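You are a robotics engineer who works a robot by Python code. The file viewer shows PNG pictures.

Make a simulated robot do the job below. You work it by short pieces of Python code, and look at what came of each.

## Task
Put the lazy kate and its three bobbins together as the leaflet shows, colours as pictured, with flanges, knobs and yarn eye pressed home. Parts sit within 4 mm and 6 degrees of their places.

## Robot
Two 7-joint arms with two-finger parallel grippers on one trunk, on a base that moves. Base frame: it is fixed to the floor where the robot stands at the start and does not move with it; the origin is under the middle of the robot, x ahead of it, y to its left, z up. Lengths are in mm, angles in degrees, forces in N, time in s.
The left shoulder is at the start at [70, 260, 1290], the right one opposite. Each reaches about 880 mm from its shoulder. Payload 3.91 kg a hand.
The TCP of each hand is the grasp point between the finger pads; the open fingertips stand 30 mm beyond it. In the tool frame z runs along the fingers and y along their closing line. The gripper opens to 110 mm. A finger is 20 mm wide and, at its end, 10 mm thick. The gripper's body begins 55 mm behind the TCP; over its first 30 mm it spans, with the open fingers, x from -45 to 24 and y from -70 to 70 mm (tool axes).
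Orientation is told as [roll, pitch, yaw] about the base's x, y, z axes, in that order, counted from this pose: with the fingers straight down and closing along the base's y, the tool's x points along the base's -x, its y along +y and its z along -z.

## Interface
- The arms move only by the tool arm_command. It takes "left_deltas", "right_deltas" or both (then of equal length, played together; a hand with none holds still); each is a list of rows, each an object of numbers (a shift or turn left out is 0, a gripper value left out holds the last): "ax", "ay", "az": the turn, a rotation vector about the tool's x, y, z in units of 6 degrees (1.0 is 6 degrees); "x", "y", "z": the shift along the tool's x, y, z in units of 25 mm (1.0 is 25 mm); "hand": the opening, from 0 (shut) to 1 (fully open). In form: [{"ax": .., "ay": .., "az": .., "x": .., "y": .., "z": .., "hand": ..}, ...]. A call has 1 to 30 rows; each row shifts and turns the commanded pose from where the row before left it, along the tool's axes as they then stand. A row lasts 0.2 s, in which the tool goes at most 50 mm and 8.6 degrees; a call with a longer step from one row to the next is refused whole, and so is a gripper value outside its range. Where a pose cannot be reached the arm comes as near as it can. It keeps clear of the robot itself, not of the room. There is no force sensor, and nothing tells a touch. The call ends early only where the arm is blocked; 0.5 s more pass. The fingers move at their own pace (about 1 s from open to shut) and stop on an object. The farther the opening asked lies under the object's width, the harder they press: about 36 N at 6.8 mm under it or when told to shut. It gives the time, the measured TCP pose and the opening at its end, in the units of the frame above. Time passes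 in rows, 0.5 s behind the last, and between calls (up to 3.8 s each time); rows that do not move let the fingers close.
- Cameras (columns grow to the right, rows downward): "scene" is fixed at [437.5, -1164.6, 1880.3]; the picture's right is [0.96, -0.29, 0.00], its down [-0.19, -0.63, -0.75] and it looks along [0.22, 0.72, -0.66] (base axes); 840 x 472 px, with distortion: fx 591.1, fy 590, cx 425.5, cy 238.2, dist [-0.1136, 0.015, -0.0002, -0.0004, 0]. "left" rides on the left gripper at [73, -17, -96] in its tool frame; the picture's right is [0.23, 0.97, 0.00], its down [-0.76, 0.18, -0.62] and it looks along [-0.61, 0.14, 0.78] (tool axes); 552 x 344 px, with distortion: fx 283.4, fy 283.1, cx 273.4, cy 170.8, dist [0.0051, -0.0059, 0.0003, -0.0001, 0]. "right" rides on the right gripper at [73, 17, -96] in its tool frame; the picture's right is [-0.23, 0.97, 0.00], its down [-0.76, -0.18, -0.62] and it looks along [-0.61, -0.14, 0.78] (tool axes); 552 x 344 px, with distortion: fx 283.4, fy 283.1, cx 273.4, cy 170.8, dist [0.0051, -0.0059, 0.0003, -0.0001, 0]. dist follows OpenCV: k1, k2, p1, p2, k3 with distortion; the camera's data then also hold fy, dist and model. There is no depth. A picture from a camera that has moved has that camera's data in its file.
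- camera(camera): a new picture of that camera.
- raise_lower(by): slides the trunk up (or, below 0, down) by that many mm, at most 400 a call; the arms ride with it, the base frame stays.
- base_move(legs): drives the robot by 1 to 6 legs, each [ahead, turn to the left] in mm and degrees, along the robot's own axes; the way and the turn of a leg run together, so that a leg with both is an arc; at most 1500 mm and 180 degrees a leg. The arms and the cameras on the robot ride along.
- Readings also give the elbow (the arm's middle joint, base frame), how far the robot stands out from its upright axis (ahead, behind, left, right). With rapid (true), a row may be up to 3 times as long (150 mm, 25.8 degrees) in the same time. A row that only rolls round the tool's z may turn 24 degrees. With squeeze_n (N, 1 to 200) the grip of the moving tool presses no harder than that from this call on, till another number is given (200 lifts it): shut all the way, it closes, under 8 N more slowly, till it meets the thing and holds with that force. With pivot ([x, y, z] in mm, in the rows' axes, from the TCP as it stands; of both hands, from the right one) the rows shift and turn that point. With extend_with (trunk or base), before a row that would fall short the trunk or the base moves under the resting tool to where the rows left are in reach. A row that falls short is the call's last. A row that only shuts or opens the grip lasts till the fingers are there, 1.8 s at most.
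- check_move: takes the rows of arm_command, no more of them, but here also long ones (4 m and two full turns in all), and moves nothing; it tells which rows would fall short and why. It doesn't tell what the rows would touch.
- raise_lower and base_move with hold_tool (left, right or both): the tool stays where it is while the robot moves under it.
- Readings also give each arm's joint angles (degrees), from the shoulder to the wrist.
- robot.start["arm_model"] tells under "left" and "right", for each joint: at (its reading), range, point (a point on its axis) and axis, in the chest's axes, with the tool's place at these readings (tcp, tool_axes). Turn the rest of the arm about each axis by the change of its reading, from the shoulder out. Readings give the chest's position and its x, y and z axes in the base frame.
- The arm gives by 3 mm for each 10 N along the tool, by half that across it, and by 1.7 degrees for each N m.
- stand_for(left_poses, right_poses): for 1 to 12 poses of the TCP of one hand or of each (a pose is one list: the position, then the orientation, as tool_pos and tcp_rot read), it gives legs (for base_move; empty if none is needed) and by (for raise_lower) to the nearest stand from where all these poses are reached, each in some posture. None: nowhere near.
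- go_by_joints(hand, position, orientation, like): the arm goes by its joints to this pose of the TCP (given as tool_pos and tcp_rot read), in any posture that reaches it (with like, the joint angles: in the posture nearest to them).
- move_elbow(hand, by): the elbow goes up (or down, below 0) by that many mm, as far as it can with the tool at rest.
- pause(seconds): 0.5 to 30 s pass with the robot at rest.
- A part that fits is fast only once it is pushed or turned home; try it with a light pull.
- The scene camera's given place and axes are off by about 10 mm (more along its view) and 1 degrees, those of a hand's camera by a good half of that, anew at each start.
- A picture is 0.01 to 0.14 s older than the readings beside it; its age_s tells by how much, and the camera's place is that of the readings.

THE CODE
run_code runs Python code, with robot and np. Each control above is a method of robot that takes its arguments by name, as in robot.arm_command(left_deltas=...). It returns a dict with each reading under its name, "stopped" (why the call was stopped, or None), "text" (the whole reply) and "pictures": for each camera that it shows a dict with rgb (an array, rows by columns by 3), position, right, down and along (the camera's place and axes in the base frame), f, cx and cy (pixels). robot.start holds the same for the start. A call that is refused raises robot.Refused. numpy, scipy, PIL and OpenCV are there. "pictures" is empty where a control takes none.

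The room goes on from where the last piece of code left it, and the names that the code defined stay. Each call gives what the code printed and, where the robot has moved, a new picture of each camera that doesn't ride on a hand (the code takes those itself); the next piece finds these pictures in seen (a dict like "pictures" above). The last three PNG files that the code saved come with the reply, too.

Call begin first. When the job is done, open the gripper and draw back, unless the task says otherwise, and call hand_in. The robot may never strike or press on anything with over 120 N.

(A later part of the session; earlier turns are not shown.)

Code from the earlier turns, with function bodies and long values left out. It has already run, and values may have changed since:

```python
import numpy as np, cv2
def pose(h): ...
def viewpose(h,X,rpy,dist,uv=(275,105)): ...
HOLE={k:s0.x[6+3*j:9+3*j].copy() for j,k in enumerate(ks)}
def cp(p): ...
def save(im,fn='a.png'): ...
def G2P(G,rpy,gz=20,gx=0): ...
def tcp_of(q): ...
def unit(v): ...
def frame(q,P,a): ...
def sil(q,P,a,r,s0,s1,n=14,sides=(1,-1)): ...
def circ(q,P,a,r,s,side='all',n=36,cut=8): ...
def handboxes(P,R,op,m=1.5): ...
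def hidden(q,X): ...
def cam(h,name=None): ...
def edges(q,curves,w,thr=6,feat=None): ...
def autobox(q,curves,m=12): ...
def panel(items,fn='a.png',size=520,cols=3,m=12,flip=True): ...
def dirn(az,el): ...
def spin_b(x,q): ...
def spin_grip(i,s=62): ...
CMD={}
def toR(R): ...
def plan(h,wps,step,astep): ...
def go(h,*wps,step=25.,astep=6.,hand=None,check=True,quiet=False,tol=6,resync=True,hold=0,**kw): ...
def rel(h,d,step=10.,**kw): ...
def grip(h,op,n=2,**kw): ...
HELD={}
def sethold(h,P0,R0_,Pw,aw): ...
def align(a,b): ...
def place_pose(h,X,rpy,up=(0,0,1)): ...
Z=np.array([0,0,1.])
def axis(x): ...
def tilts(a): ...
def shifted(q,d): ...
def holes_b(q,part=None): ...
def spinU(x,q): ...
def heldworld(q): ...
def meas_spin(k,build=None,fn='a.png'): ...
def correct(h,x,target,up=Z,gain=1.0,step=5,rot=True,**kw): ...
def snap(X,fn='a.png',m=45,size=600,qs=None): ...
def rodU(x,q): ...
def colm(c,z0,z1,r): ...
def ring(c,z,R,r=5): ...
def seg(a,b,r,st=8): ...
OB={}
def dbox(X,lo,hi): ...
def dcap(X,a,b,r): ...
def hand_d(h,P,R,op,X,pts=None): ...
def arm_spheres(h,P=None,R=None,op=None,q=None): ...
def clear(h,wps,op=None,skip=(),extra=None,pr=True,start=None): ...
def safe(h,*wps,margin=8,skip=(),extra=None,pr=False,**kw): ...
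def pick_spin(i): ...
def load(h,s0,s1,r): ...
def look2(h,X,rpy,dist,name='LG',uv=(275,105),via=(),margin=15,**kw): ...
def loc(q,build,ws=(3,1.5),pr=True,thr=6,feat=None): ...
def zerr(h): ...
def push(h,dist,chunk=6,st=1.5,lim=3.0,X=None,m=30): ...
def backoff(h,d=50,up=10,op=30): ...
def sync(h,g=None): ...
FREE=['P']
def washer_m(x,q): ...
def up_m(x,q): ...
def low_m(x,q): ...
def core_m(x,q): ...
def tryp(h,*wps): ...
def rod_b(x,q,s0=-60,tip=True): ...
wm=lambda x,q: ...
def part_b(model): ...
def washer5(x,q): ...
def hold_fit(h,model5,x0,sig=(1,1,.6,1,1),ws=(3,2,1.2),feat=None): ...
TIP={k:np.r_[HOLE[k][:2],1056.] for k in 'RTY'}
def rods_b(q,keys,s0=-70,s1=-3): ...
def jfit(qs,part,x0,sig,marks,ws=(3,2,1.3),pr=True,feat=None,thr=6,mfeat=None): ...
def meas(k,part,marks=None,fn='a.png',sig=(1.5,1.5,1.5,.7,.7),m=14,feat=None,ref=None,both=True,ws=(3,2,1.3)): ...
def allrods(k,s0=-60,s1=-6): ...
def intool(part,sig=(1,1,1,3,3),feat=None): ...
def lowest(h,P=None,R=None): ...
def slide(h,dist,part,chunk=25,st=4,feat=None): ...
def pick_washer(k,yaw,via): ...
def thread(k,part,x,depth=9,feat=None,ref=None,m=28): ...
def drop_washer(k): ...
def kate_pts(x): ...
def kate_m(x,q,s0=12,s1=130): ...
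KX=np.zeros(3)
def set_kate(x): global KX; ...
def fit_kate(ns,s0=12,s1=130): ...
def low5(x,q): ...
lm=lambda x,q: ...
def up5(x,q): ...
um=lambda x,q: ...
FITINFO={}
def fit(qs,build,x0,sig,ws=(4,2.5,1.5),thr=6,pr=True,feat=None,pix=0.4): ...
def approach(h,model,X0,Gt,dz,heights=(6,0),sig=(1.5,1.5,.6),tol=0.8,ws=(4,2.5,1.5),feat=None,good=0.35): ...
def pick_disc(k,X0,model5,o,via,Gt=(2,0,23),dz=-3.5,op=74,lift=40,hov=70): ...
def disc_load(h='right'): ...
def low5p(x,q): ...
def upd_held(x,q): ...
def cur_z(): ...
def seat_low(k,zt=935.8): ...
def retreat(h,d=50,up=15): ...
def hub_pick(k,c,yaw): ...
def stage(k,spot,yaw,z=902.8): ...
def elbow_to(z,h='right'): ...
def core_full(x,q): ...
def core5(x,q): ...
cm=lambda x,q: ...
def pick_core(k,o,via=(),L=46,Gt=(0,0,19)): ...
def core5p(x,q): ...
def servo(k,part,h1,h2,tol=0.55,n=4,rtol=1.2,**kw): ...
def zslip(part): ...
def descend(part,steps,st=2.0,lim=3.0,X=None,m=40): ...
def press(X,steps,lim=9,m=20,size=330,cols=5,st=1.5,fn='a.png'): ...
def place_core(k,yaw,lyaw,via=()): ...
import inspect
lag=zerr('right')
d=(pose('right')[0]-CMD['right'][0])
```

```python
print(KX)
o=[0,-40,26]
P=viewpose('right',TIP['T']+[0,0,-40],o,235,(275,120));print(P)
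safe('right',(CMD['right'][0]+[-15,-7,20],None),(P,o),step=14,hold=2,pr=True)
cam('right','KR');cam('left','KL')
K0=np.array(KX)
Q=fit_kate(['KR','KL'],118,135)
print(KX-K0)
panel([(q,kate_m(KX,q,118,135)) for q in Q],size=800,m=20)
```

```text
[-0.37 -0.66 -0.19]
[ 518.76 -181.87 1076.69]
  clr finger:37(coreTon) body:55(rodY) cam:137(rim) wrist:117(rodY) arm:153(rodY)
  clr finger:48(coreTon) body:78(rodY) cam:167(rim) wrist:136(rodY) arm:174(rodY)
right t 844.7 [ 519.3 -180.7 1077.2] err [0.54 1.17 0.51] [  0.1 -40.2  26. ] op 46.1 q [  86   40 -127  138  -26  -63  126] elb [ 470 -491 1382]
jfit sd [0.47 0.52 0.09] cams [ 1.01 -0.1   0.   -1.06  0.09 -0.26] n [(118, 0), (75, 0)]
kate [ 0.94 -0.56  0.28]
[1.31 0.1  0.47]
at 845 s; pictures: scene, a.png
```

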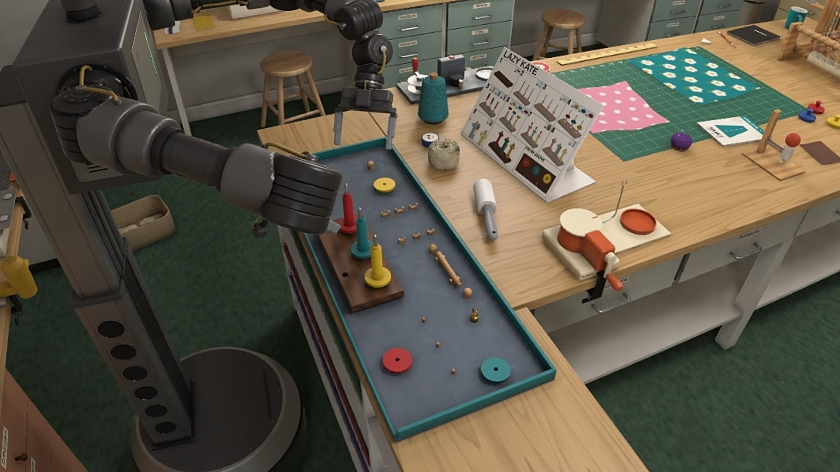

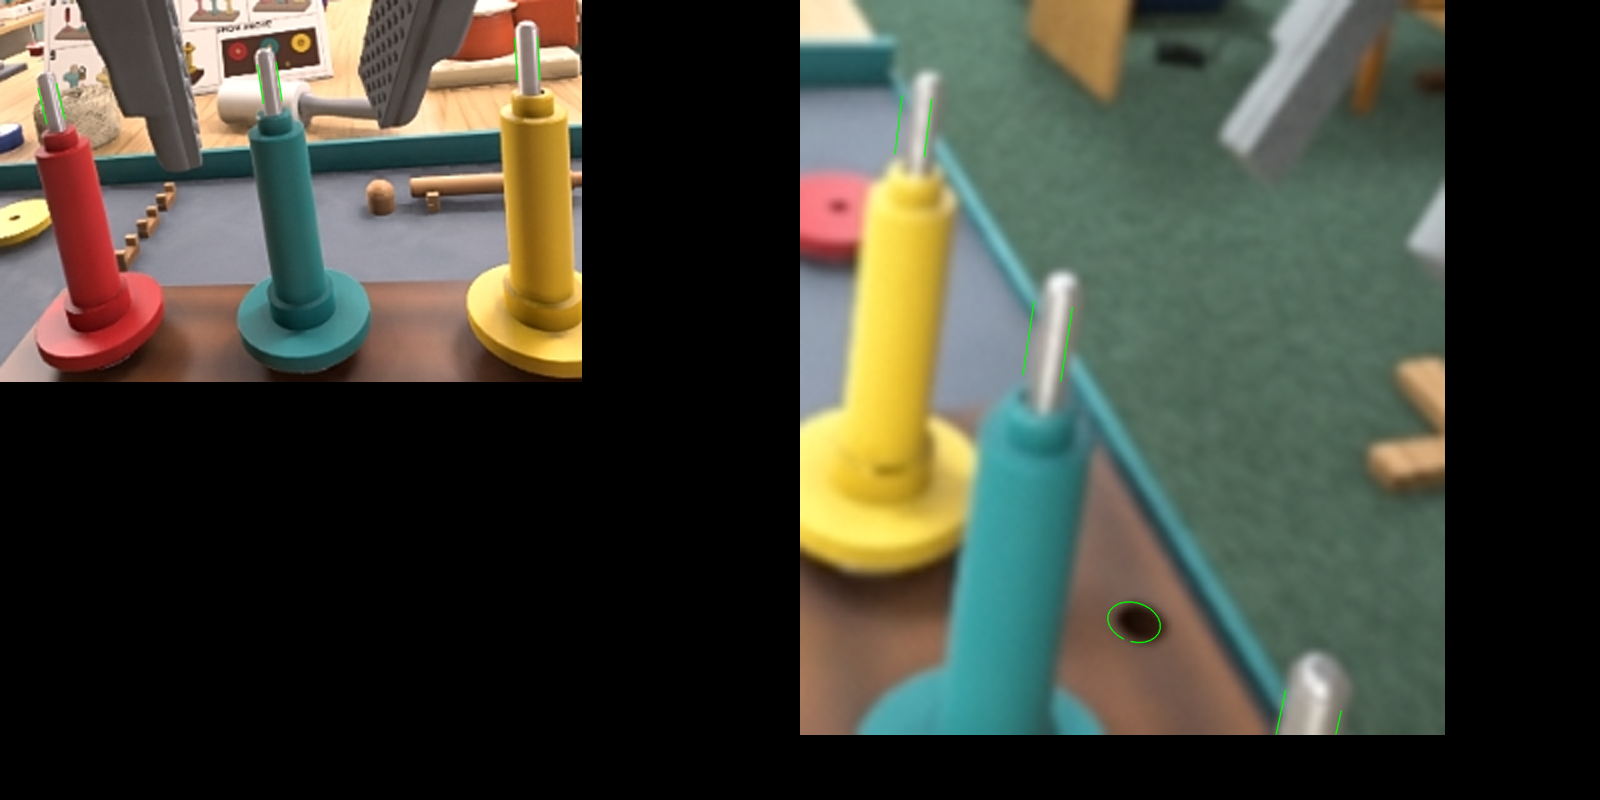

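```python
def kate_c(x,q):
    H=kate_pts(x);C=[]
    for k in 'RTY':
        if (H[k]-q['position'])@q['along']>40:
            C+=sil(q,H[k],Z,11.9,45,102,24)
            if q['h']=='right': C+=sil(q,H[k],Z,3.9,118,135,10)
    if 'P' in FREE: C+=circ(q,H['P'],Z,7.27,0,'all',24)
    return C
nomark=lambda q:[np.array([[0,0,0.],[0,1,0]])+q['position']+q['along']*100+q['down']*200]
qs=[cp('KR'),cp('KL')]
x,Q=jfit(qs,kate_c,K0,[3,3,1.5],nomark,ws=(5,3,1.5));print(x,x-K0)
set_kate(x);print(HOLE)
panel([(q,kate_c(x,q)+sum([sil(q,TIP[k],Z,3.9,-20,-3,8)+circ(q,TIP[k],Z,11.9,-34.5,'all',24)+circ(q,TIP[k],Z,7,-26.5,'all',24) for k in 'RTY'],[])) for q in Q],size=800,m=20)
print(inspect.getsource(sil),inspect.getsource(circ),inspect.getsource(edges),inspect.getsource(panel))
```

```text
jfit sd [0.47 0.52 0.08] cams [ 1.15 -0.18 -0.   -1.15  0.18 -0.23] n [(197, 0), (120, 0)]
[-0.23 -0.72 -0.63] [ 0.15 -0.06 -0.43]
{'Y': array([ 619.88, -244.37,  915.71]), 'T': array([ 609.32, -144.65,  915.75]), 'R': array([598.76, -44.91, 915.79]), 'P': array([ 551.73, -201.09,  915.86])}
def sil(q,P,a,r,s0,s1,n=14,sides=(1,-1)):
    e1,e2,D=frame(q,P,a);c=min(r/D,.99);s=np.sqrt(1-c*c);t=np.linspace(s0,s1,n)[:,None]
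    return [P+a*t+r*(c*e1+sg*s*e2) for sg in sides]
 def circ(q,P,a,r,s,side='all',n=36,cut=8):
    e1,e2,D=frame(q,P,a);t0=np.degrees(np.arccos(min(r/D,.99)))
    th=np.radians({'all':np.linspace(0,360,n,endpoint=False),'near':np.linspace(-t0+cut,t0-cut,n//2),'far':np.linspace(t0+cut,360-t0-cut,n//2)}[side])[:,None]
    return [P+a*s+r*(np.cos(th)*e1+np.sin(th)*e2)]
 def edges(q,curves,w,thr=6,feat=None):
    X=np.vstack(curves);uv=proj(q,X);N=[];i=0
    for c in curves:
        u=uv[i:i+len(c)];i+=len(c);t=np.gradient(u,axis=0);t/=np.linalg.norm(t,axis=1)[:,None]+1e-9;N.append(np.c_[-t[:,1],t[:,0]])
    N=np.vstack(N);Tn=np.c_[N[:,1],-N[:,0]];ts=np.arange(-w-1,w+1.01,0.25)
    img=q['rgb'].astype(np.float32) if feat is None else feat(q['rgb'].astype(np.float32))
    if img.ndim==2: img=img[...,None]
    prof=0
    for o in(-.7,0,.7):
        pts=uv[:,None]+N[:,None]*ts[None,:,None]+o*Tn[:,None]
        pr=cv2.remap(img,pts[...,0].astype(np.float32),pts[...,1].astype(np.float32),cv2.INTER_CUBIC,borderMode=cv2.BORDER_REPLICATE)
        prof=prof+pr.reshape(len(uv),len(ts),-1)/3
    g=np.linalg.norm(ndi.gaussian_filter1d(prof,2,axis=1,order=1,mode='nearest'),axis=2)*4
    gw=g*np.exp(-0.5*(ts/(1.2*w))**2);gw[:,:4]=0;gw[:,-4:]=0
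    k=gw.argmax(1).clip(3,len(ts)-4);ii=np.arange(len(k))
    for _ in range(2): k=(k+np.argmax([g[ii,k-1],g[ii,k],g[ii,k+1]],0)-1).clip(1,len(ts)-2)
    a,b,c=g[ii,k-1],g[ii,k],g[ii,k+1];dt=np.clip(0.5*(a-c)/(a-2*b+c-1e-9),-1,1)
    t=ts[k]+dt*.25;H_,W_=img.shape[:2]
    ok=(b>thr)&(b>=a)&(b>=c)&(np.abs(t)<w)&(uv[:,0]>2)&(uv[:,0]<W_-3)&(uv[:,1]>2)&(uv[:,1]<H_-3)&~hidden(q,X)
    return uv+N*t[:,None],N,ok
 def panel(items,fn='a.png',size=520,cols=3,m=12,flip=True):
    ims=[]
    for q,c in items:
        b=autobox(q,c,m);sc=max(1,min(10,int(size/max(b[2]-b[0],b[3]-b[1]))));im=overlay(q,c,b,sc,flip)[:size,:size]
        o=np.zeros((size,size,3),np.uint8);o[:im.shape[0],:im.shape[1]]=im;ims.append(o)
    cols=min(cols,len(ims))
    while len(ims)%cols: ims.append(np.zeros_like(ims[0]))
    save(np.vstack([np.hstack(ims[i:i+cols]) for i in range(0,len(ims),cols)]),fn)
at 845 s; pictures: a.png
```

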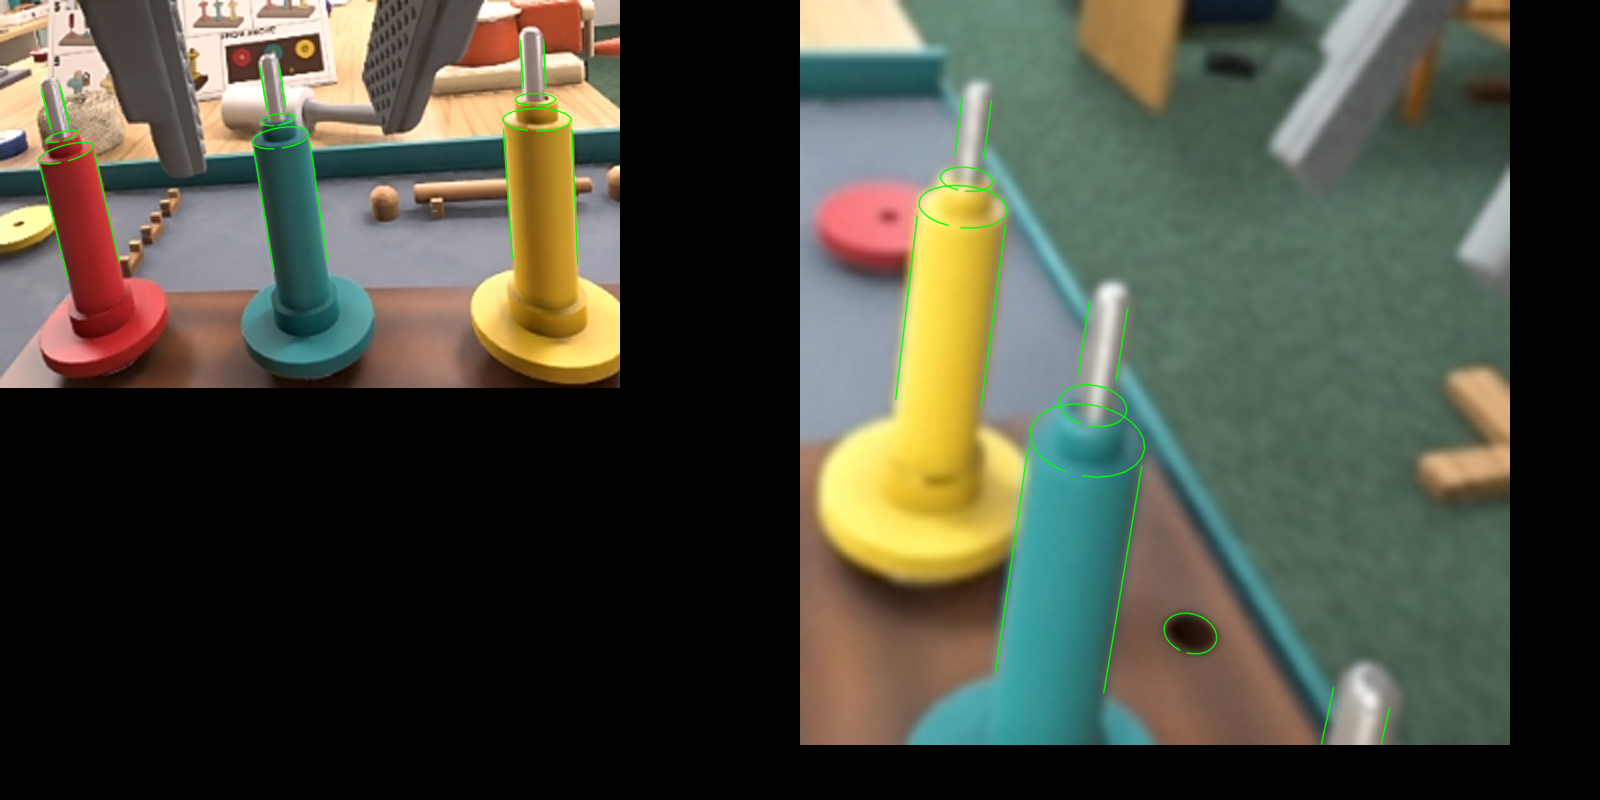

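```python
UP={'upR':np.array([607.9,-459.2,903.]),'upT':np.array([792,-541.1,903.]),'upY':np.array([731.6,132.5,903.])}
for yaw in (-10,0,10,20,30):
    o=[0,-38,yaw];Pg=G2P(UP['upR']+[0,0,-3.5],o,23,2)
    print(yaw,Pg,tryp('right',(np.array([520,-330,1080.]),[0,-39,(26+yaw)/2]),(Pg+[0,0,70],o),(Pg,o)))
```

```text
-10 [ 595.51 -457.01  918.86] every row is in reach
0 [ 595.32 -459.2   918.86] every row is in reach
10 [ 595.51 -461.39  918.86] every row is in reach
20 [ 596.07 -463.5   918.86] every row is in reach
30 [ 597.   -465.49  918.86] every row is in reach
at 845 s; pictures: scene
```

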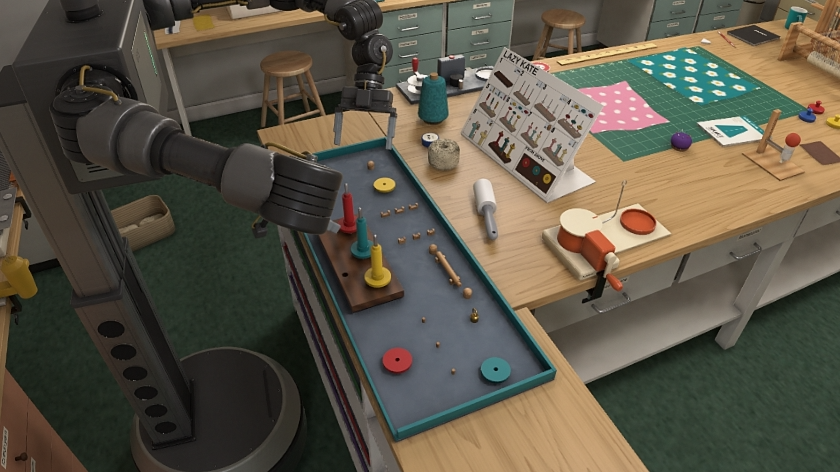

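```python
o=[0,-38,5];Pg=G2P(UP['upR']+[0,0,-3.5],o,23,2)
safe('right',(np.array([520,-330,1080.]),[0,-39,16]),(Pg+[0,0,75],o),step=16,astep=5,hold=2,hand=74,pr=True)
clear('right',[(Pg,o)],skip=['upR'])
q=cp(cam('right'));X=fit([q],um,UP['upR'],(2,2,.6),ws=(5,3,1.5));print(X,FITINFO['good'])
panel([(q,um(X,q))],size=800,m=40)
```

```text
clr finger:55(rodY) body:116(rodY) cam:210(rodY) wrist:166(rodY) arm:207(rodY)
  clr finger:62(upR) body:118(rim) cam:125(rim) wrist:148(rim) arm:188(rim)
right t 849.3 [ 595.1 -461.5  994.1] err [-0.26 -1.2   0.24] [  0.1 -38.    4.9] op 74.1 q [  73   70 -121  105   -6  -28   99] elb [ 312 -606 1368]
  clr finger:39(rim) body:43(rim) cam:67(rim) wrist:74(rim) arm:116(rim)
fit [ 607.28 -459.11  902.77] sd [0.27 0.06 0.21] n [67] mad 0.09
[ 607.28 -459.11  902.77] 0.5775862068965517
at 849 s; pictures: scene, a.png
```

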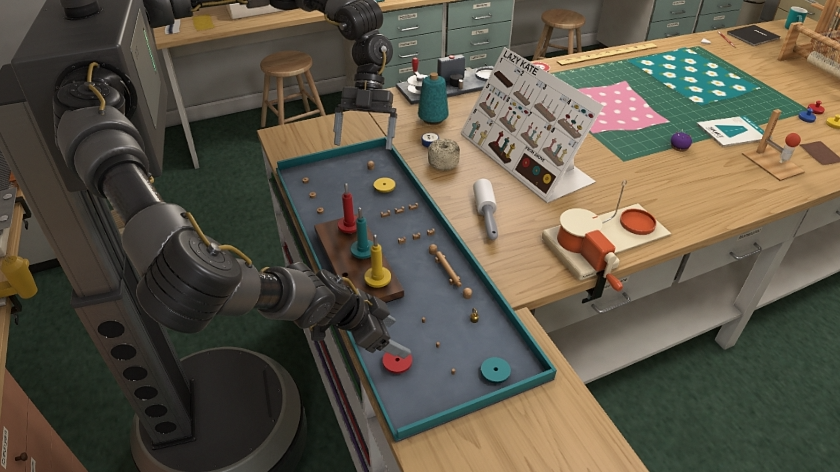

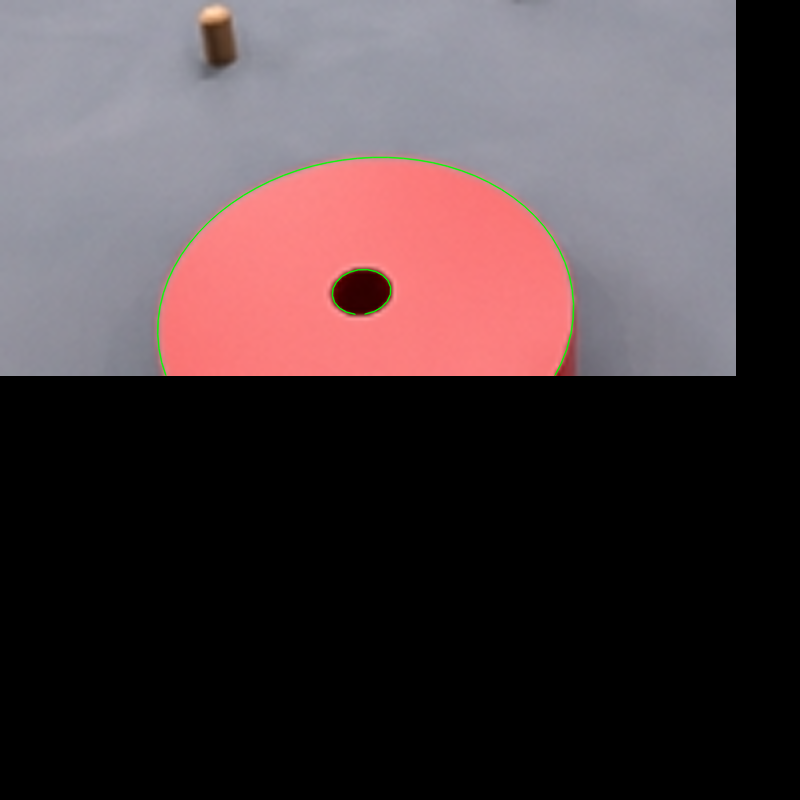

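```python
pick_disc('upR',X,up5,o,[],hov=60)
print(HELD['right'])
```

```text
right t 850.2 [ 594.5 -460.5  979.1] err [-0.24 -0.29  0.48] [  0.1 -38.1   5. ] op 74.1 q [  71   69 -121  103   -3  -28   98] elb [ 315 -604 1361]
  clr finger:38(rim) body:43(rim) cam:67(rim) wrist:74(rim) arm:116(rim)
right t 851.6 [ 595.  -459.3  945.9] err [ 0.26  0.91 -0.72] [ -0.1 -38.1   4.9] op 74.1 q [  66   65 -121   98    2  -27   98] elb [ 328 -593 1340]
 part-nominal [-0.3  -0.35  0.2 ] to go [  0.1   -0.45 -26.97] good 1.00
 part-nominal [-0.29 -0.56  0.74] to go [ -0.33  -0.07 -13.13] good 1.00
 part-nominal [0.5  0.19 0.06] to go [ 0.08  0.63 -0.59] good 1.00
right opening 58.7 None
fit [ 607.56 -459.79  902.76   -0.21    0.02] sd [0.27 0.05 0.11 0.11 0.11] n [110] mad 0.08
held [-0.05  0.   20.88] [-0.61  0.   -0.79]
right t 857.6 [ 595.3 -460.   958.8] err [0.79 0.72 0.28] [ -0.1 -38.1   4.9] op 58.7 q [  68   67 -121  101    0  -28   98] elb [ 322 -595 1347]
slip [ 0.08  0.02 -0.01 -0.05 -0.03]
[array([-0.05,  0.  , 20.88]), array([-0.61,  0.  , -0.79])]
at 858 s; pictures: scene, a.png
```

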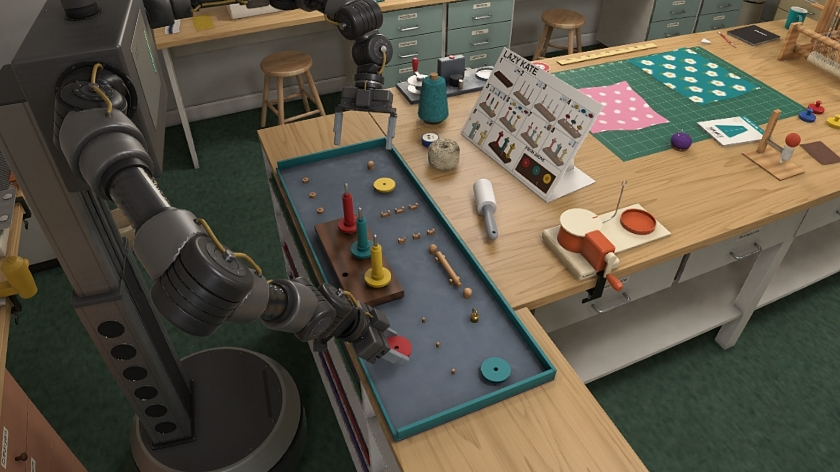

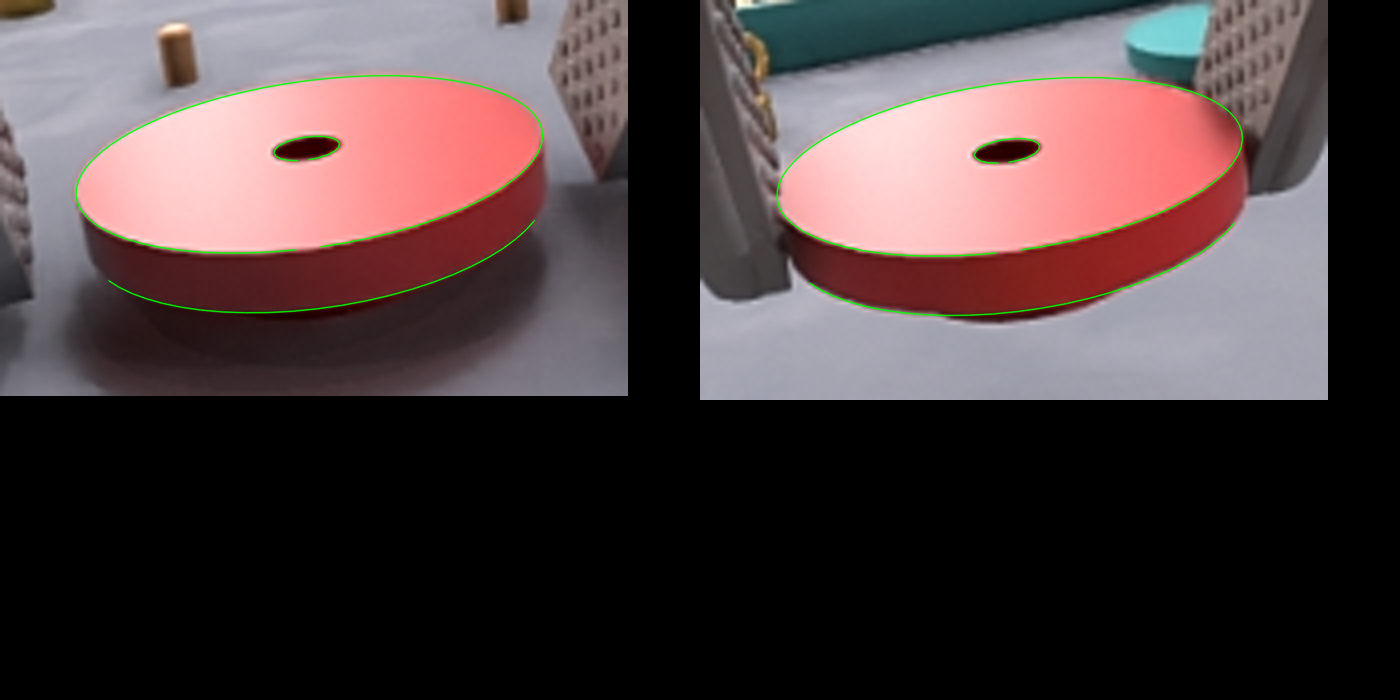

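```python
oL=[0,-40,-102]
PL=viewpose('left',TIP['R']+[0,0,0],oL,262,(275,120));print(PL,tryp('left',(PL,oL)))
safe('left',(PL,oL),step=20,hold=1,pr=True)
oR=[0,-38,35]
P1,R1=place_pose('right',TIP['R']+[0,0,45],oR)
via=[(CMD['right'][0]+[-20,10,150],None),(np.array([570,-250,1130.]),[0,-38,25])]
print(tryp('right',*via,(P1,R1),(P1+[0,0,-68],R1)))
clear('right',via+[(P1,R1)],extra=disc_load())
```

```text
[ 610.89   79.14 1128.79] every row is in reach
  clr finger:90(rodR) body:171(rodR) cam:209(rodR) wrist:204(rodR) arm:248(rodR)
left t 859.4 [ 610.8   78.6 1129.6] err [-0.09 -0.54  0.81] [   0.2  -40.1 -102.3] op 110.1 q [ 82  33 -94  97 -50  16  55] elb [ 503  436 1372]
every row is in reach
  clr finger:70(rim) body:96(rim) cam:106(rim) wrist:125(rim) arm:166(rim) load:48(rim)
  clr finger:57(rodY) body:141(rodY) cam:188(rodY) wrist:172(rodY) arm:217(rodY) load:34(rodY)
  clr finger:33(rodT) body:86(other) cam:149(rodT) wrist:141(rodR) arm:170(other) load:9(rodR)
at 859 s; pictures: scene
```

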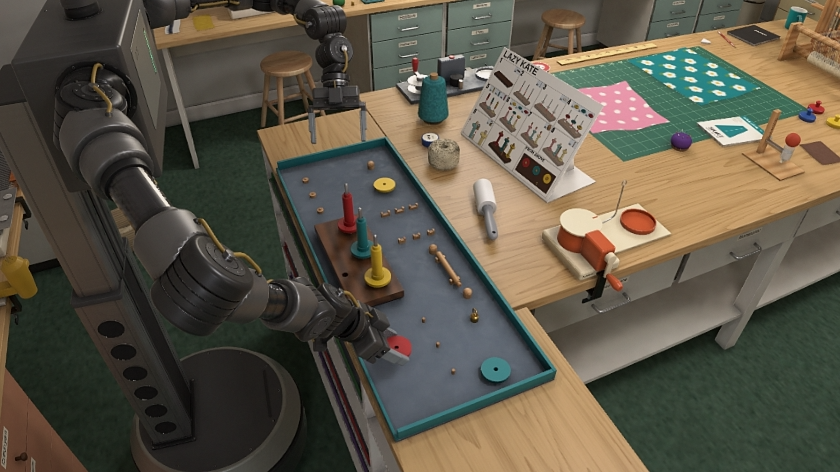

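```python
via=[(CMD['right'][0]+[-20,10,160],None),(np.array([565,-250,1140.]),[0,-38,25]),(P1+[0,0,15],R1)]
safe('right',*via,extra=disc_load(),step=16,astep=5,hold=1)
P1,R1=place_pose('right',TIP['R']+[0,0,27],oR)
go('right',(P1,R1),step=6,hold=2)
def topmarks(k,s0=-75,s1=-37):
    def f(q):
        C=sil(q,TIP[k],Z,11.9,s0,s1,22)+circ(q,TIP[k],Z,11.9,-34.7,'near',20,15)*0
        if q['h']=='right': C+=sil(q,TIP[k],Z,3.9,-22,-4,12)
        return C
    return f
x,Q=meas('R',up5,marks=topmarks('R'))
```

```text
right t 867.9 [ 587.9  -52.  1131.7] err [-0.33  0.32 -0.74] [ -0.1 -37.9  35. ] op 58.7 q [  93   19 -112  123  -52  -43  148] elb [ 535 -360 1434]
right t 869.5 [ 589.2  -51.7 1099.1] err [ 0.97  0.62 -0.34] [ -0.1 -37.8  35. ] op 58.7 q [  88   20 -113  120  -47  -46  141] elb [ 533 -365 1399]
jfit sd [0.21 0.14 0.44 0.12 0.11] cams [ 0.13 -0.7   0.04 -0.85 -0.37  0.  ] n [(103, 50), (73, 44)]
pred [ 0.24  0.07 26.8  -0.02  0.21] meas [ 0.77 -0.52 26.54  0.06  0.39]
   in tool [-0.23 -0.06 21.34] held [-0.05  0.   20.88]
at 870 s; pictures: scene, a.png
```

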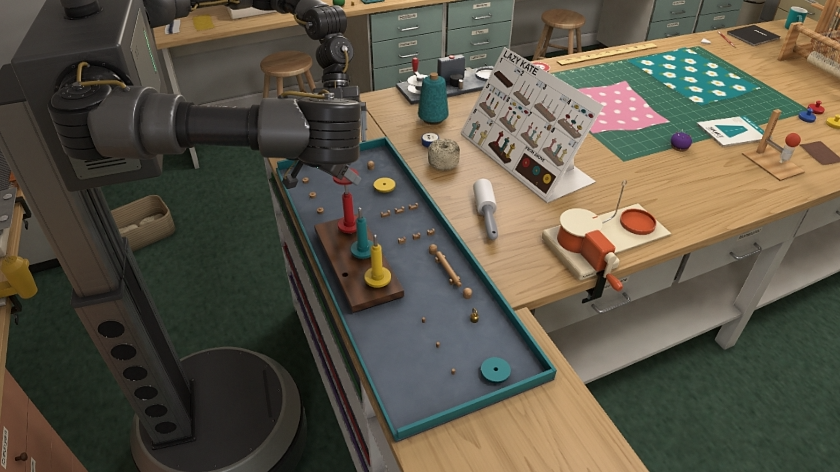

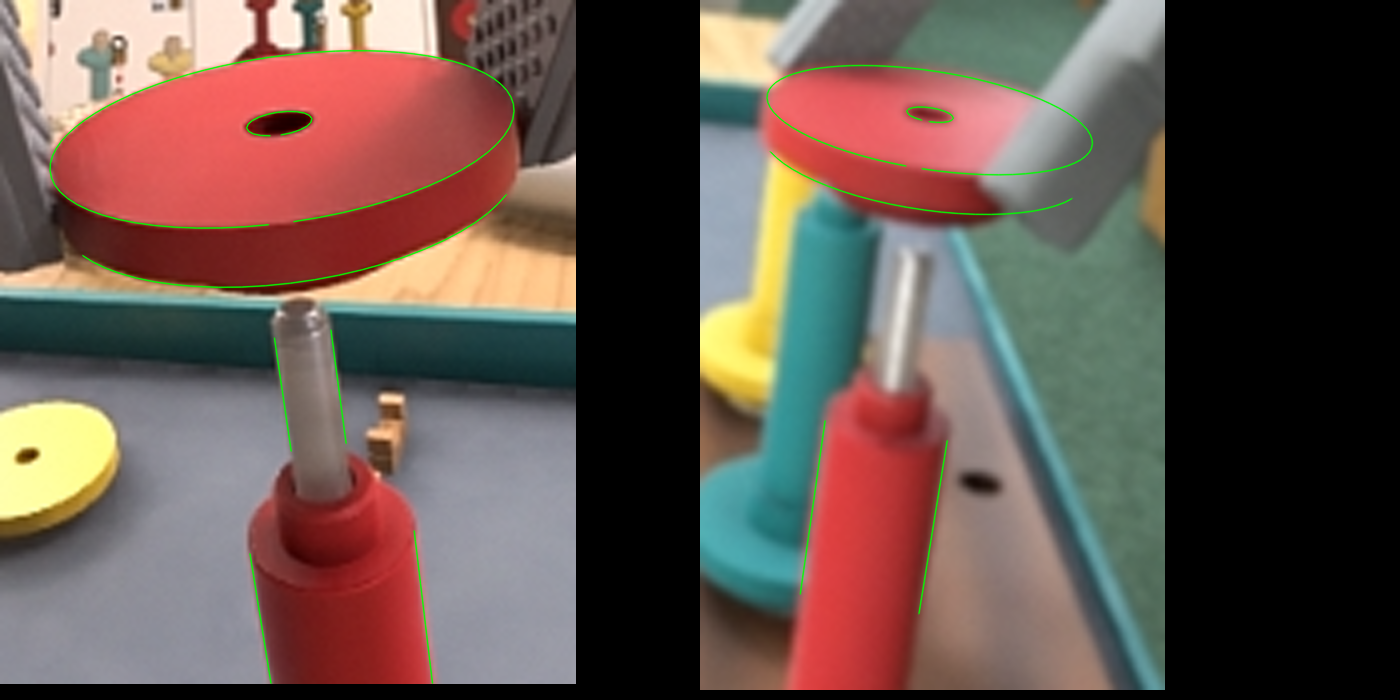

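```python
x=servo('R',up5,23,20,marks=topmarks('R'))
def lower(k,part,x,steps,ref=None,m=38,X=None,lagmax=3.5,feat=None):
    ref=TIP[k] if ref is None else ref;X=ref if X is None else X;ims=[];ok=True
    for i,s in enumerate(steps):
        d=np.array([0,0,-float(s)])
        if i==0: d[:2]=-(x[:2]-ref[:2])*.6
        rel('right',d,step=1.5,hold=1,quiet=True,tol=12);e,y=intool(part,feat=feat);print('slip',e,'at',y[:3]-ref,'lag %.1f'%zerr('right'));ims.append(snap(X,None,m,330))
        if abs(e[2])>1.2 or np.abs(e[3:]).max()>2.5 or zerr('right')>lagmax: ok=False;break
    while len(ims)%2: ims.append(ims[-1]*0)
    save(np.vstack([np.hstack(ims[i:i+2]) for i in range(0,len(ims),2)]),'b.png');print('ok',ok);return ok
lower('R',up5,x,[6,4,3,3,4,5])
```

```text
jfit sd [0.21 0.14 0.44 0.12 0.11] cams [ 0.12 -0.71  0.03 -0.85 -0.37  0.01] n [(102, 50), (73, 44)]
pred [ 0.24  0.07 26.8  -0.02  0.21] meas [ 0.75 -0.54 26.55  0.05  0.4 ]
   in tool [-0.22 -0.07 21.32] held [-0.05  0.   20.88]
jfit sd [0.2  0.14 0.44 0.12 0.11] cams [ 0.13  0.78 -0.1  -0.96 -0.52  0.14] n [(100, 54), (79, 44)]
pred [ 0.   -0.13 23.91  0.03  0.25] meas [ 0.36  0.75 23.62  0.08  0.42]
   in tool [-0.15 -0.08 21.16] held [-0.05  0.   20.88]
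jfit sd [0.21 0.14 0.44 0.12 0.11] cams [ 0.18 -0.32 -0.04 -0.88 -0.45  0.07] n [(106, 57), (74, 44)]
pred [-0.86  0.47 20.3  -0.03  0.27] meas [-0.45  0.19 20.08  0.04  0.43]
   in tool [-0.14 -0.06 21.13] held [-0.05  0.   20.88]
slip [ 0.19  0.08 -0.14  0.1   0.11] at [ 0.39 -0.46 13.2 ] lag -0.2
slip [ 0.12  0.06 -0.1   0.09  0.08] at [ 0.54 -0.21  8.38] lag -1.4
slip [ 0.14  0.07 -0.12  0.09  0.11] at [0.22 1.09 6.64] lag 0.0
slip [ 0.26  0.15 -0.2   0.09  0.07] at [ 0.27 -0.54  4.28] lag 0.7
slip [-0.08 -0.05 -0.03  0.14  0.12] at [-0.65 -0.49 -0.41] lag -0.1
slip [-0.19 -0.12  0.    0.23  0.12] at [-0.1  -0.16 -5.56] lag 0.0
ok True
at 877 s; pictures: scene, a.png, b.png
```

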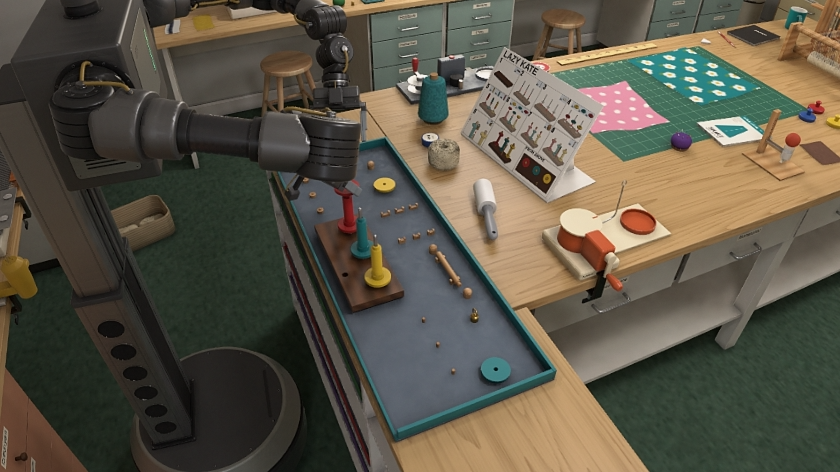

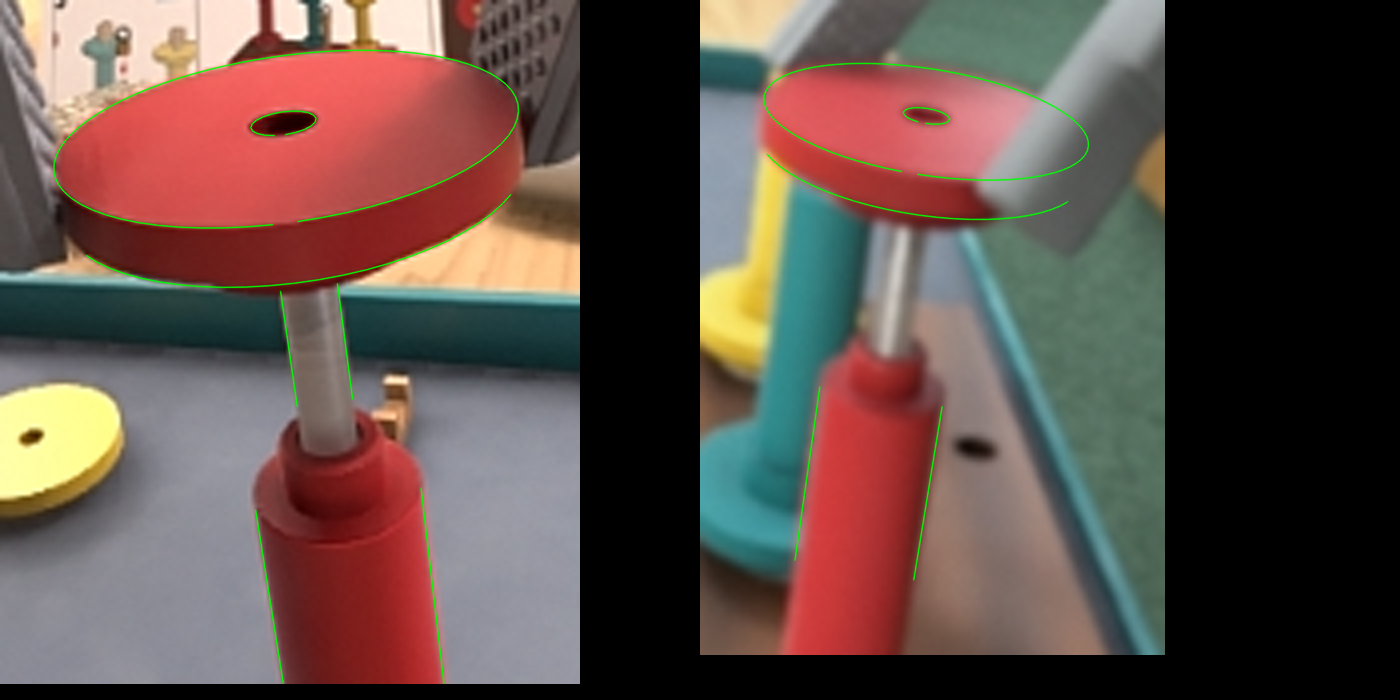

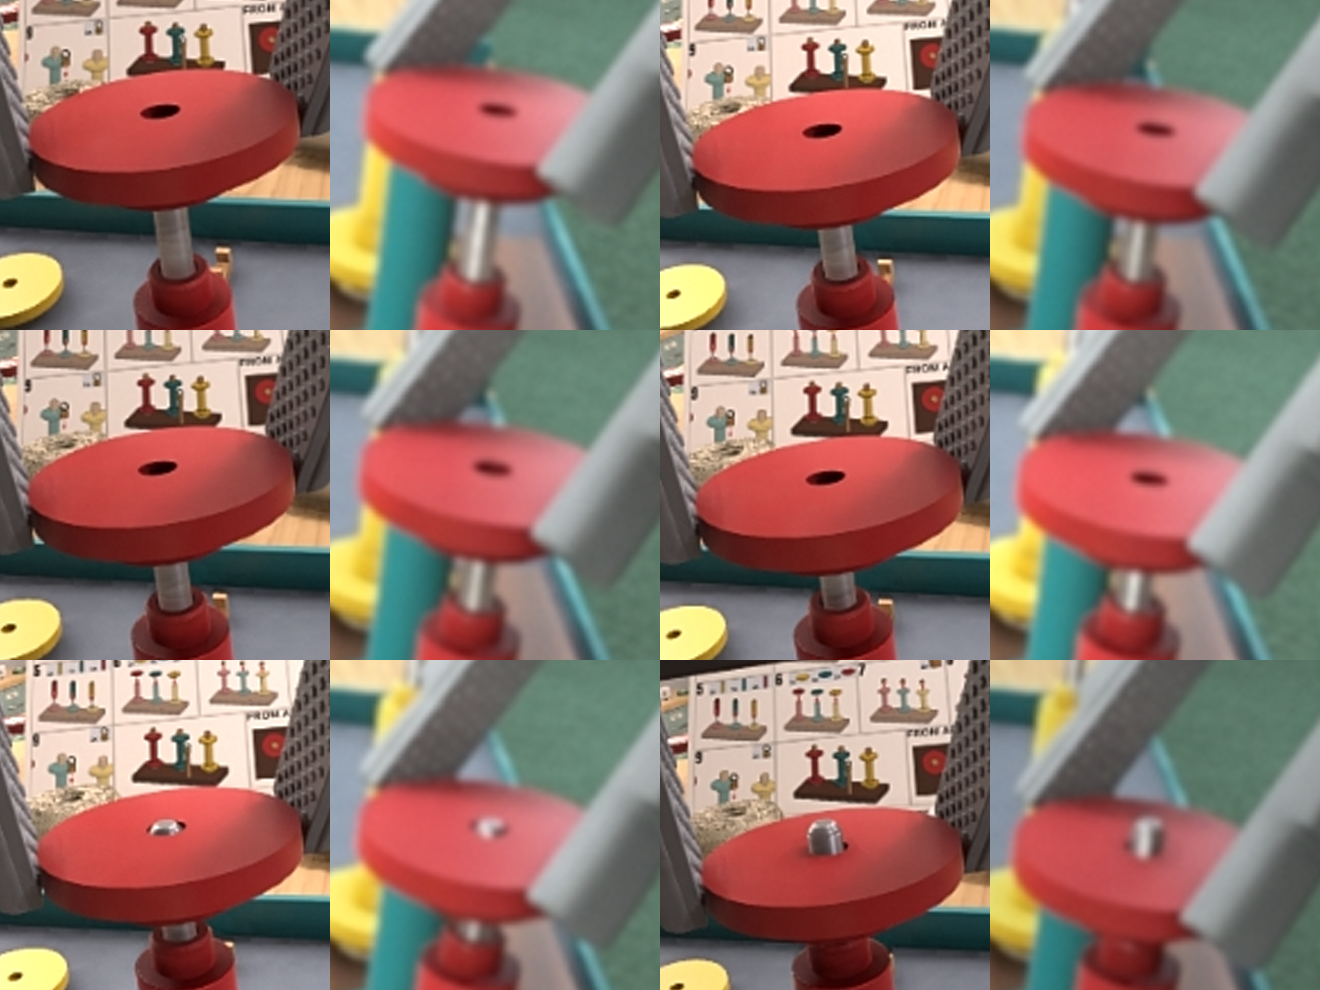

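```python
def press2(X,part,steps,lim=7,m=36,size=330,fn='b.png',feat=None,slipmax=2.5):
    ims=[]
    for d in steps:
        rel('right',[0,0,-d],step=1.5,hold=1,quiet=True,tol=25);e,y=intool(part,feat=feat)
        print(' z %.1f lag %.1f'%(y[2],zerr('right')),'side',(pose('right')[0]-CMD['right'][0])[:2],'slip',e)
        im=snap(X,None,m,size);cv2.putText(im,'%.1f'%zerr('right'),(5,20),0,.6,(255,255,255),2);ims.append(im)
        if d>0 and (zerr('right')>lim or abs(e[2])>slipmax): break
    while len(ims)%2: ims.append(ims[-1]*0)
    save(np.vstack([np.hstack(ims[i:i+2]) for i in range(0,len(ims),2)]),fn)
press2(TIP['R']+[0,0,-24],up5,[3,3,3,2.5,2.5,2.5,2,2],lim=6)
```

```text
z 1049.1 lag 1.2 side [ 1.3  -0.59] slip [-0.52 -0.39  0.19  0.24  0.23]
 z 1044.0 lag -1.2 side [ 1.6  -1.09] slip [-0.26 -0.17  0.03  0.28  0.09]
 z 1041.6 lag -0.5 side [ 1.3  -0.09] slip [-0.06 -0.12  0.    0.12  0.04]
 z 1038.5 lag -0.2 side [1.2  0.81] slip [ 0.24  0.09 -0.2   0.17 -0.01]
 z 1037.7 lag 1.4 side [2.5  0.21] slip [-0.09 -0.13 -0.02  0.24  0.03]
 z 1037.5 lag 3.7 side [2.   0.11] slip [-0.09 -0.12 -0.02  0.23  0.06]
 z 1037.2 lag 4.5 side [-0.3  -0.79] slip [-0.31 -0.24  0.12  0.19  0.12]
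 z 1035.9 lag 6.4 side [-0.4  -0.69] slip [-0.02 -0.01 -0.06  0.36  0.11]
at 883 s; pictures: scene, b.png
```

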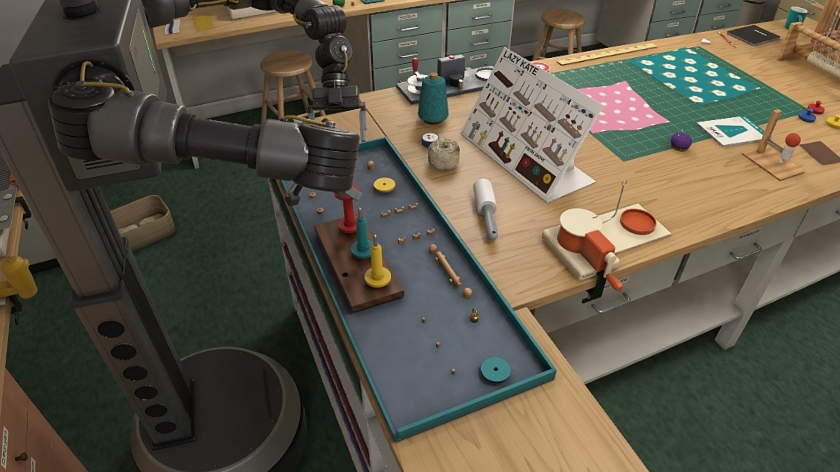

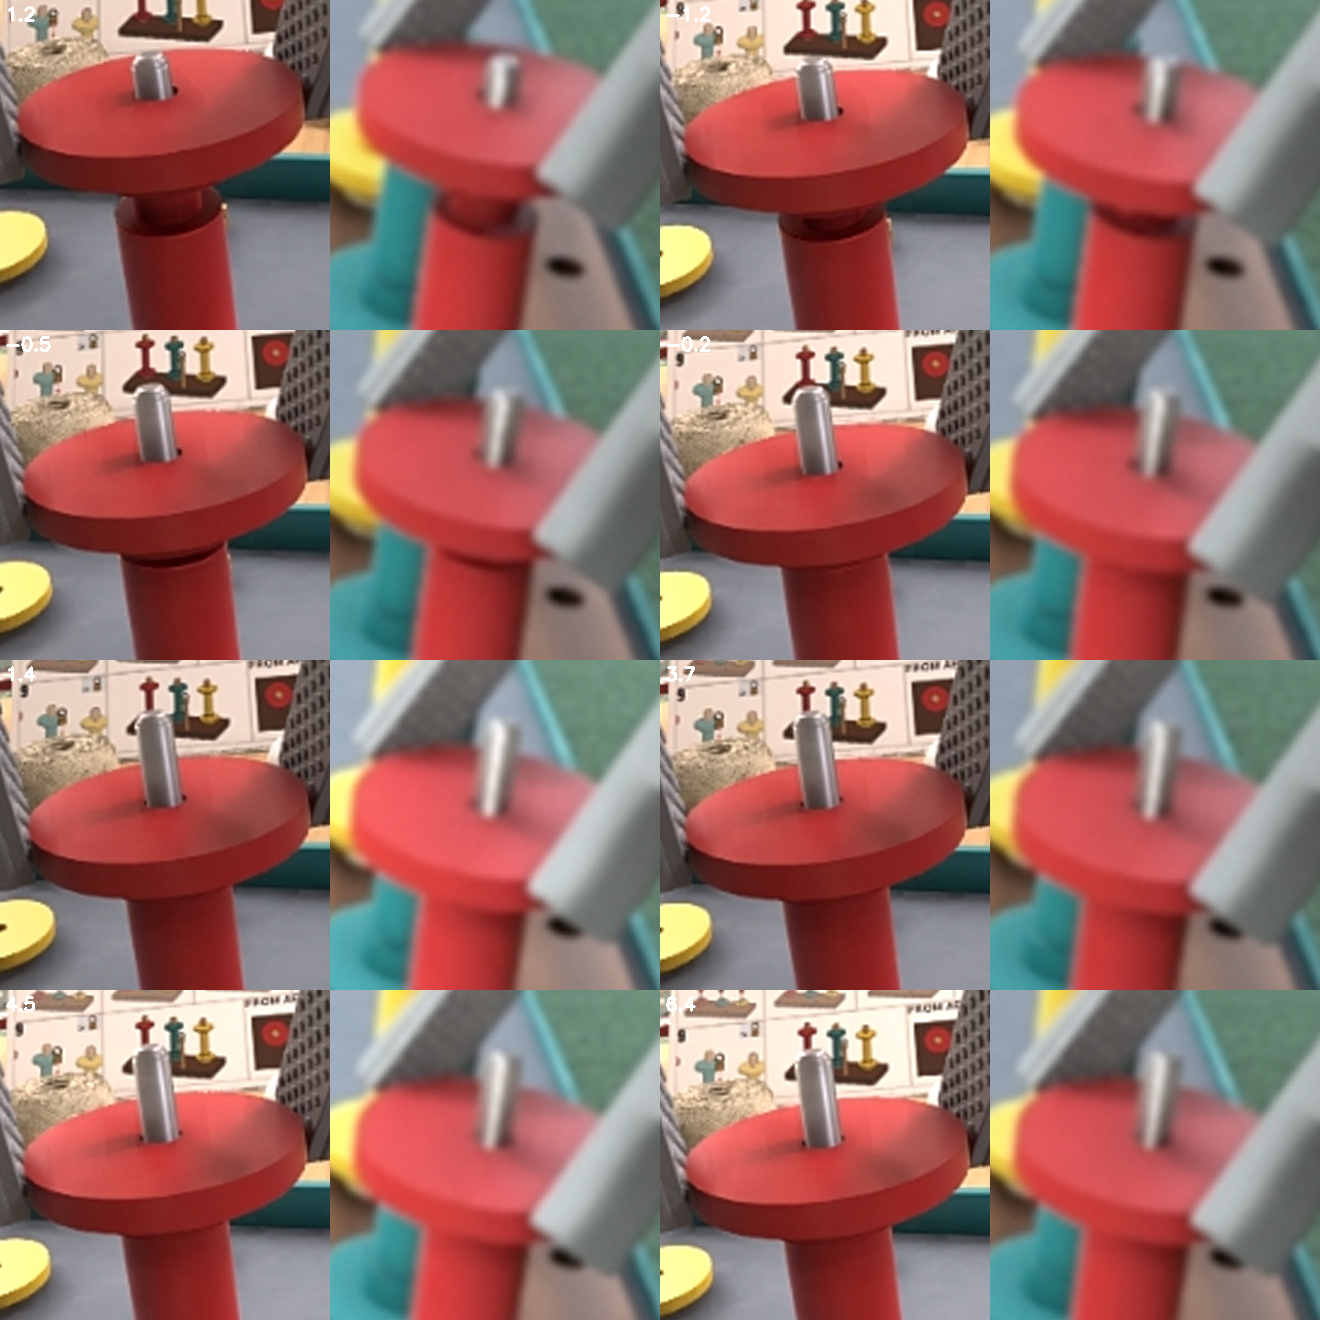

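```python
def pulltest(X,part,steps,m=62,size=500,fn='b.png'):
    ims=[snap(X,None,m,size)]
    for d in steps:
        rel('right',[0,0,d],step=1.5,hold=1,quiet=True,tol=25);e,y=intool(part);print(' z %.1f lag %.1f'%(y[2],zerr('right')),'slip',e)
    ims.append(snap(X,None,m,size));save(np.vstack(ims),fn)
pulltest(TIP['R']+[0,0,-62],up5,[6,3,3],m=70,size=600)
```

```text
z 1036.3 lag 0.5 slip [ 0.09 -0.07 -0.1   0.33  0.14]
 z 1039.5 lag 0.5 slip [ 0.02  0.04 -0.09  0.34  0.07]
 z 1042.2 lag 0.1 slip [-0.22 -0.27  0.1   0.24  0.19]
at 886 s; pictures: scene, b.png
```

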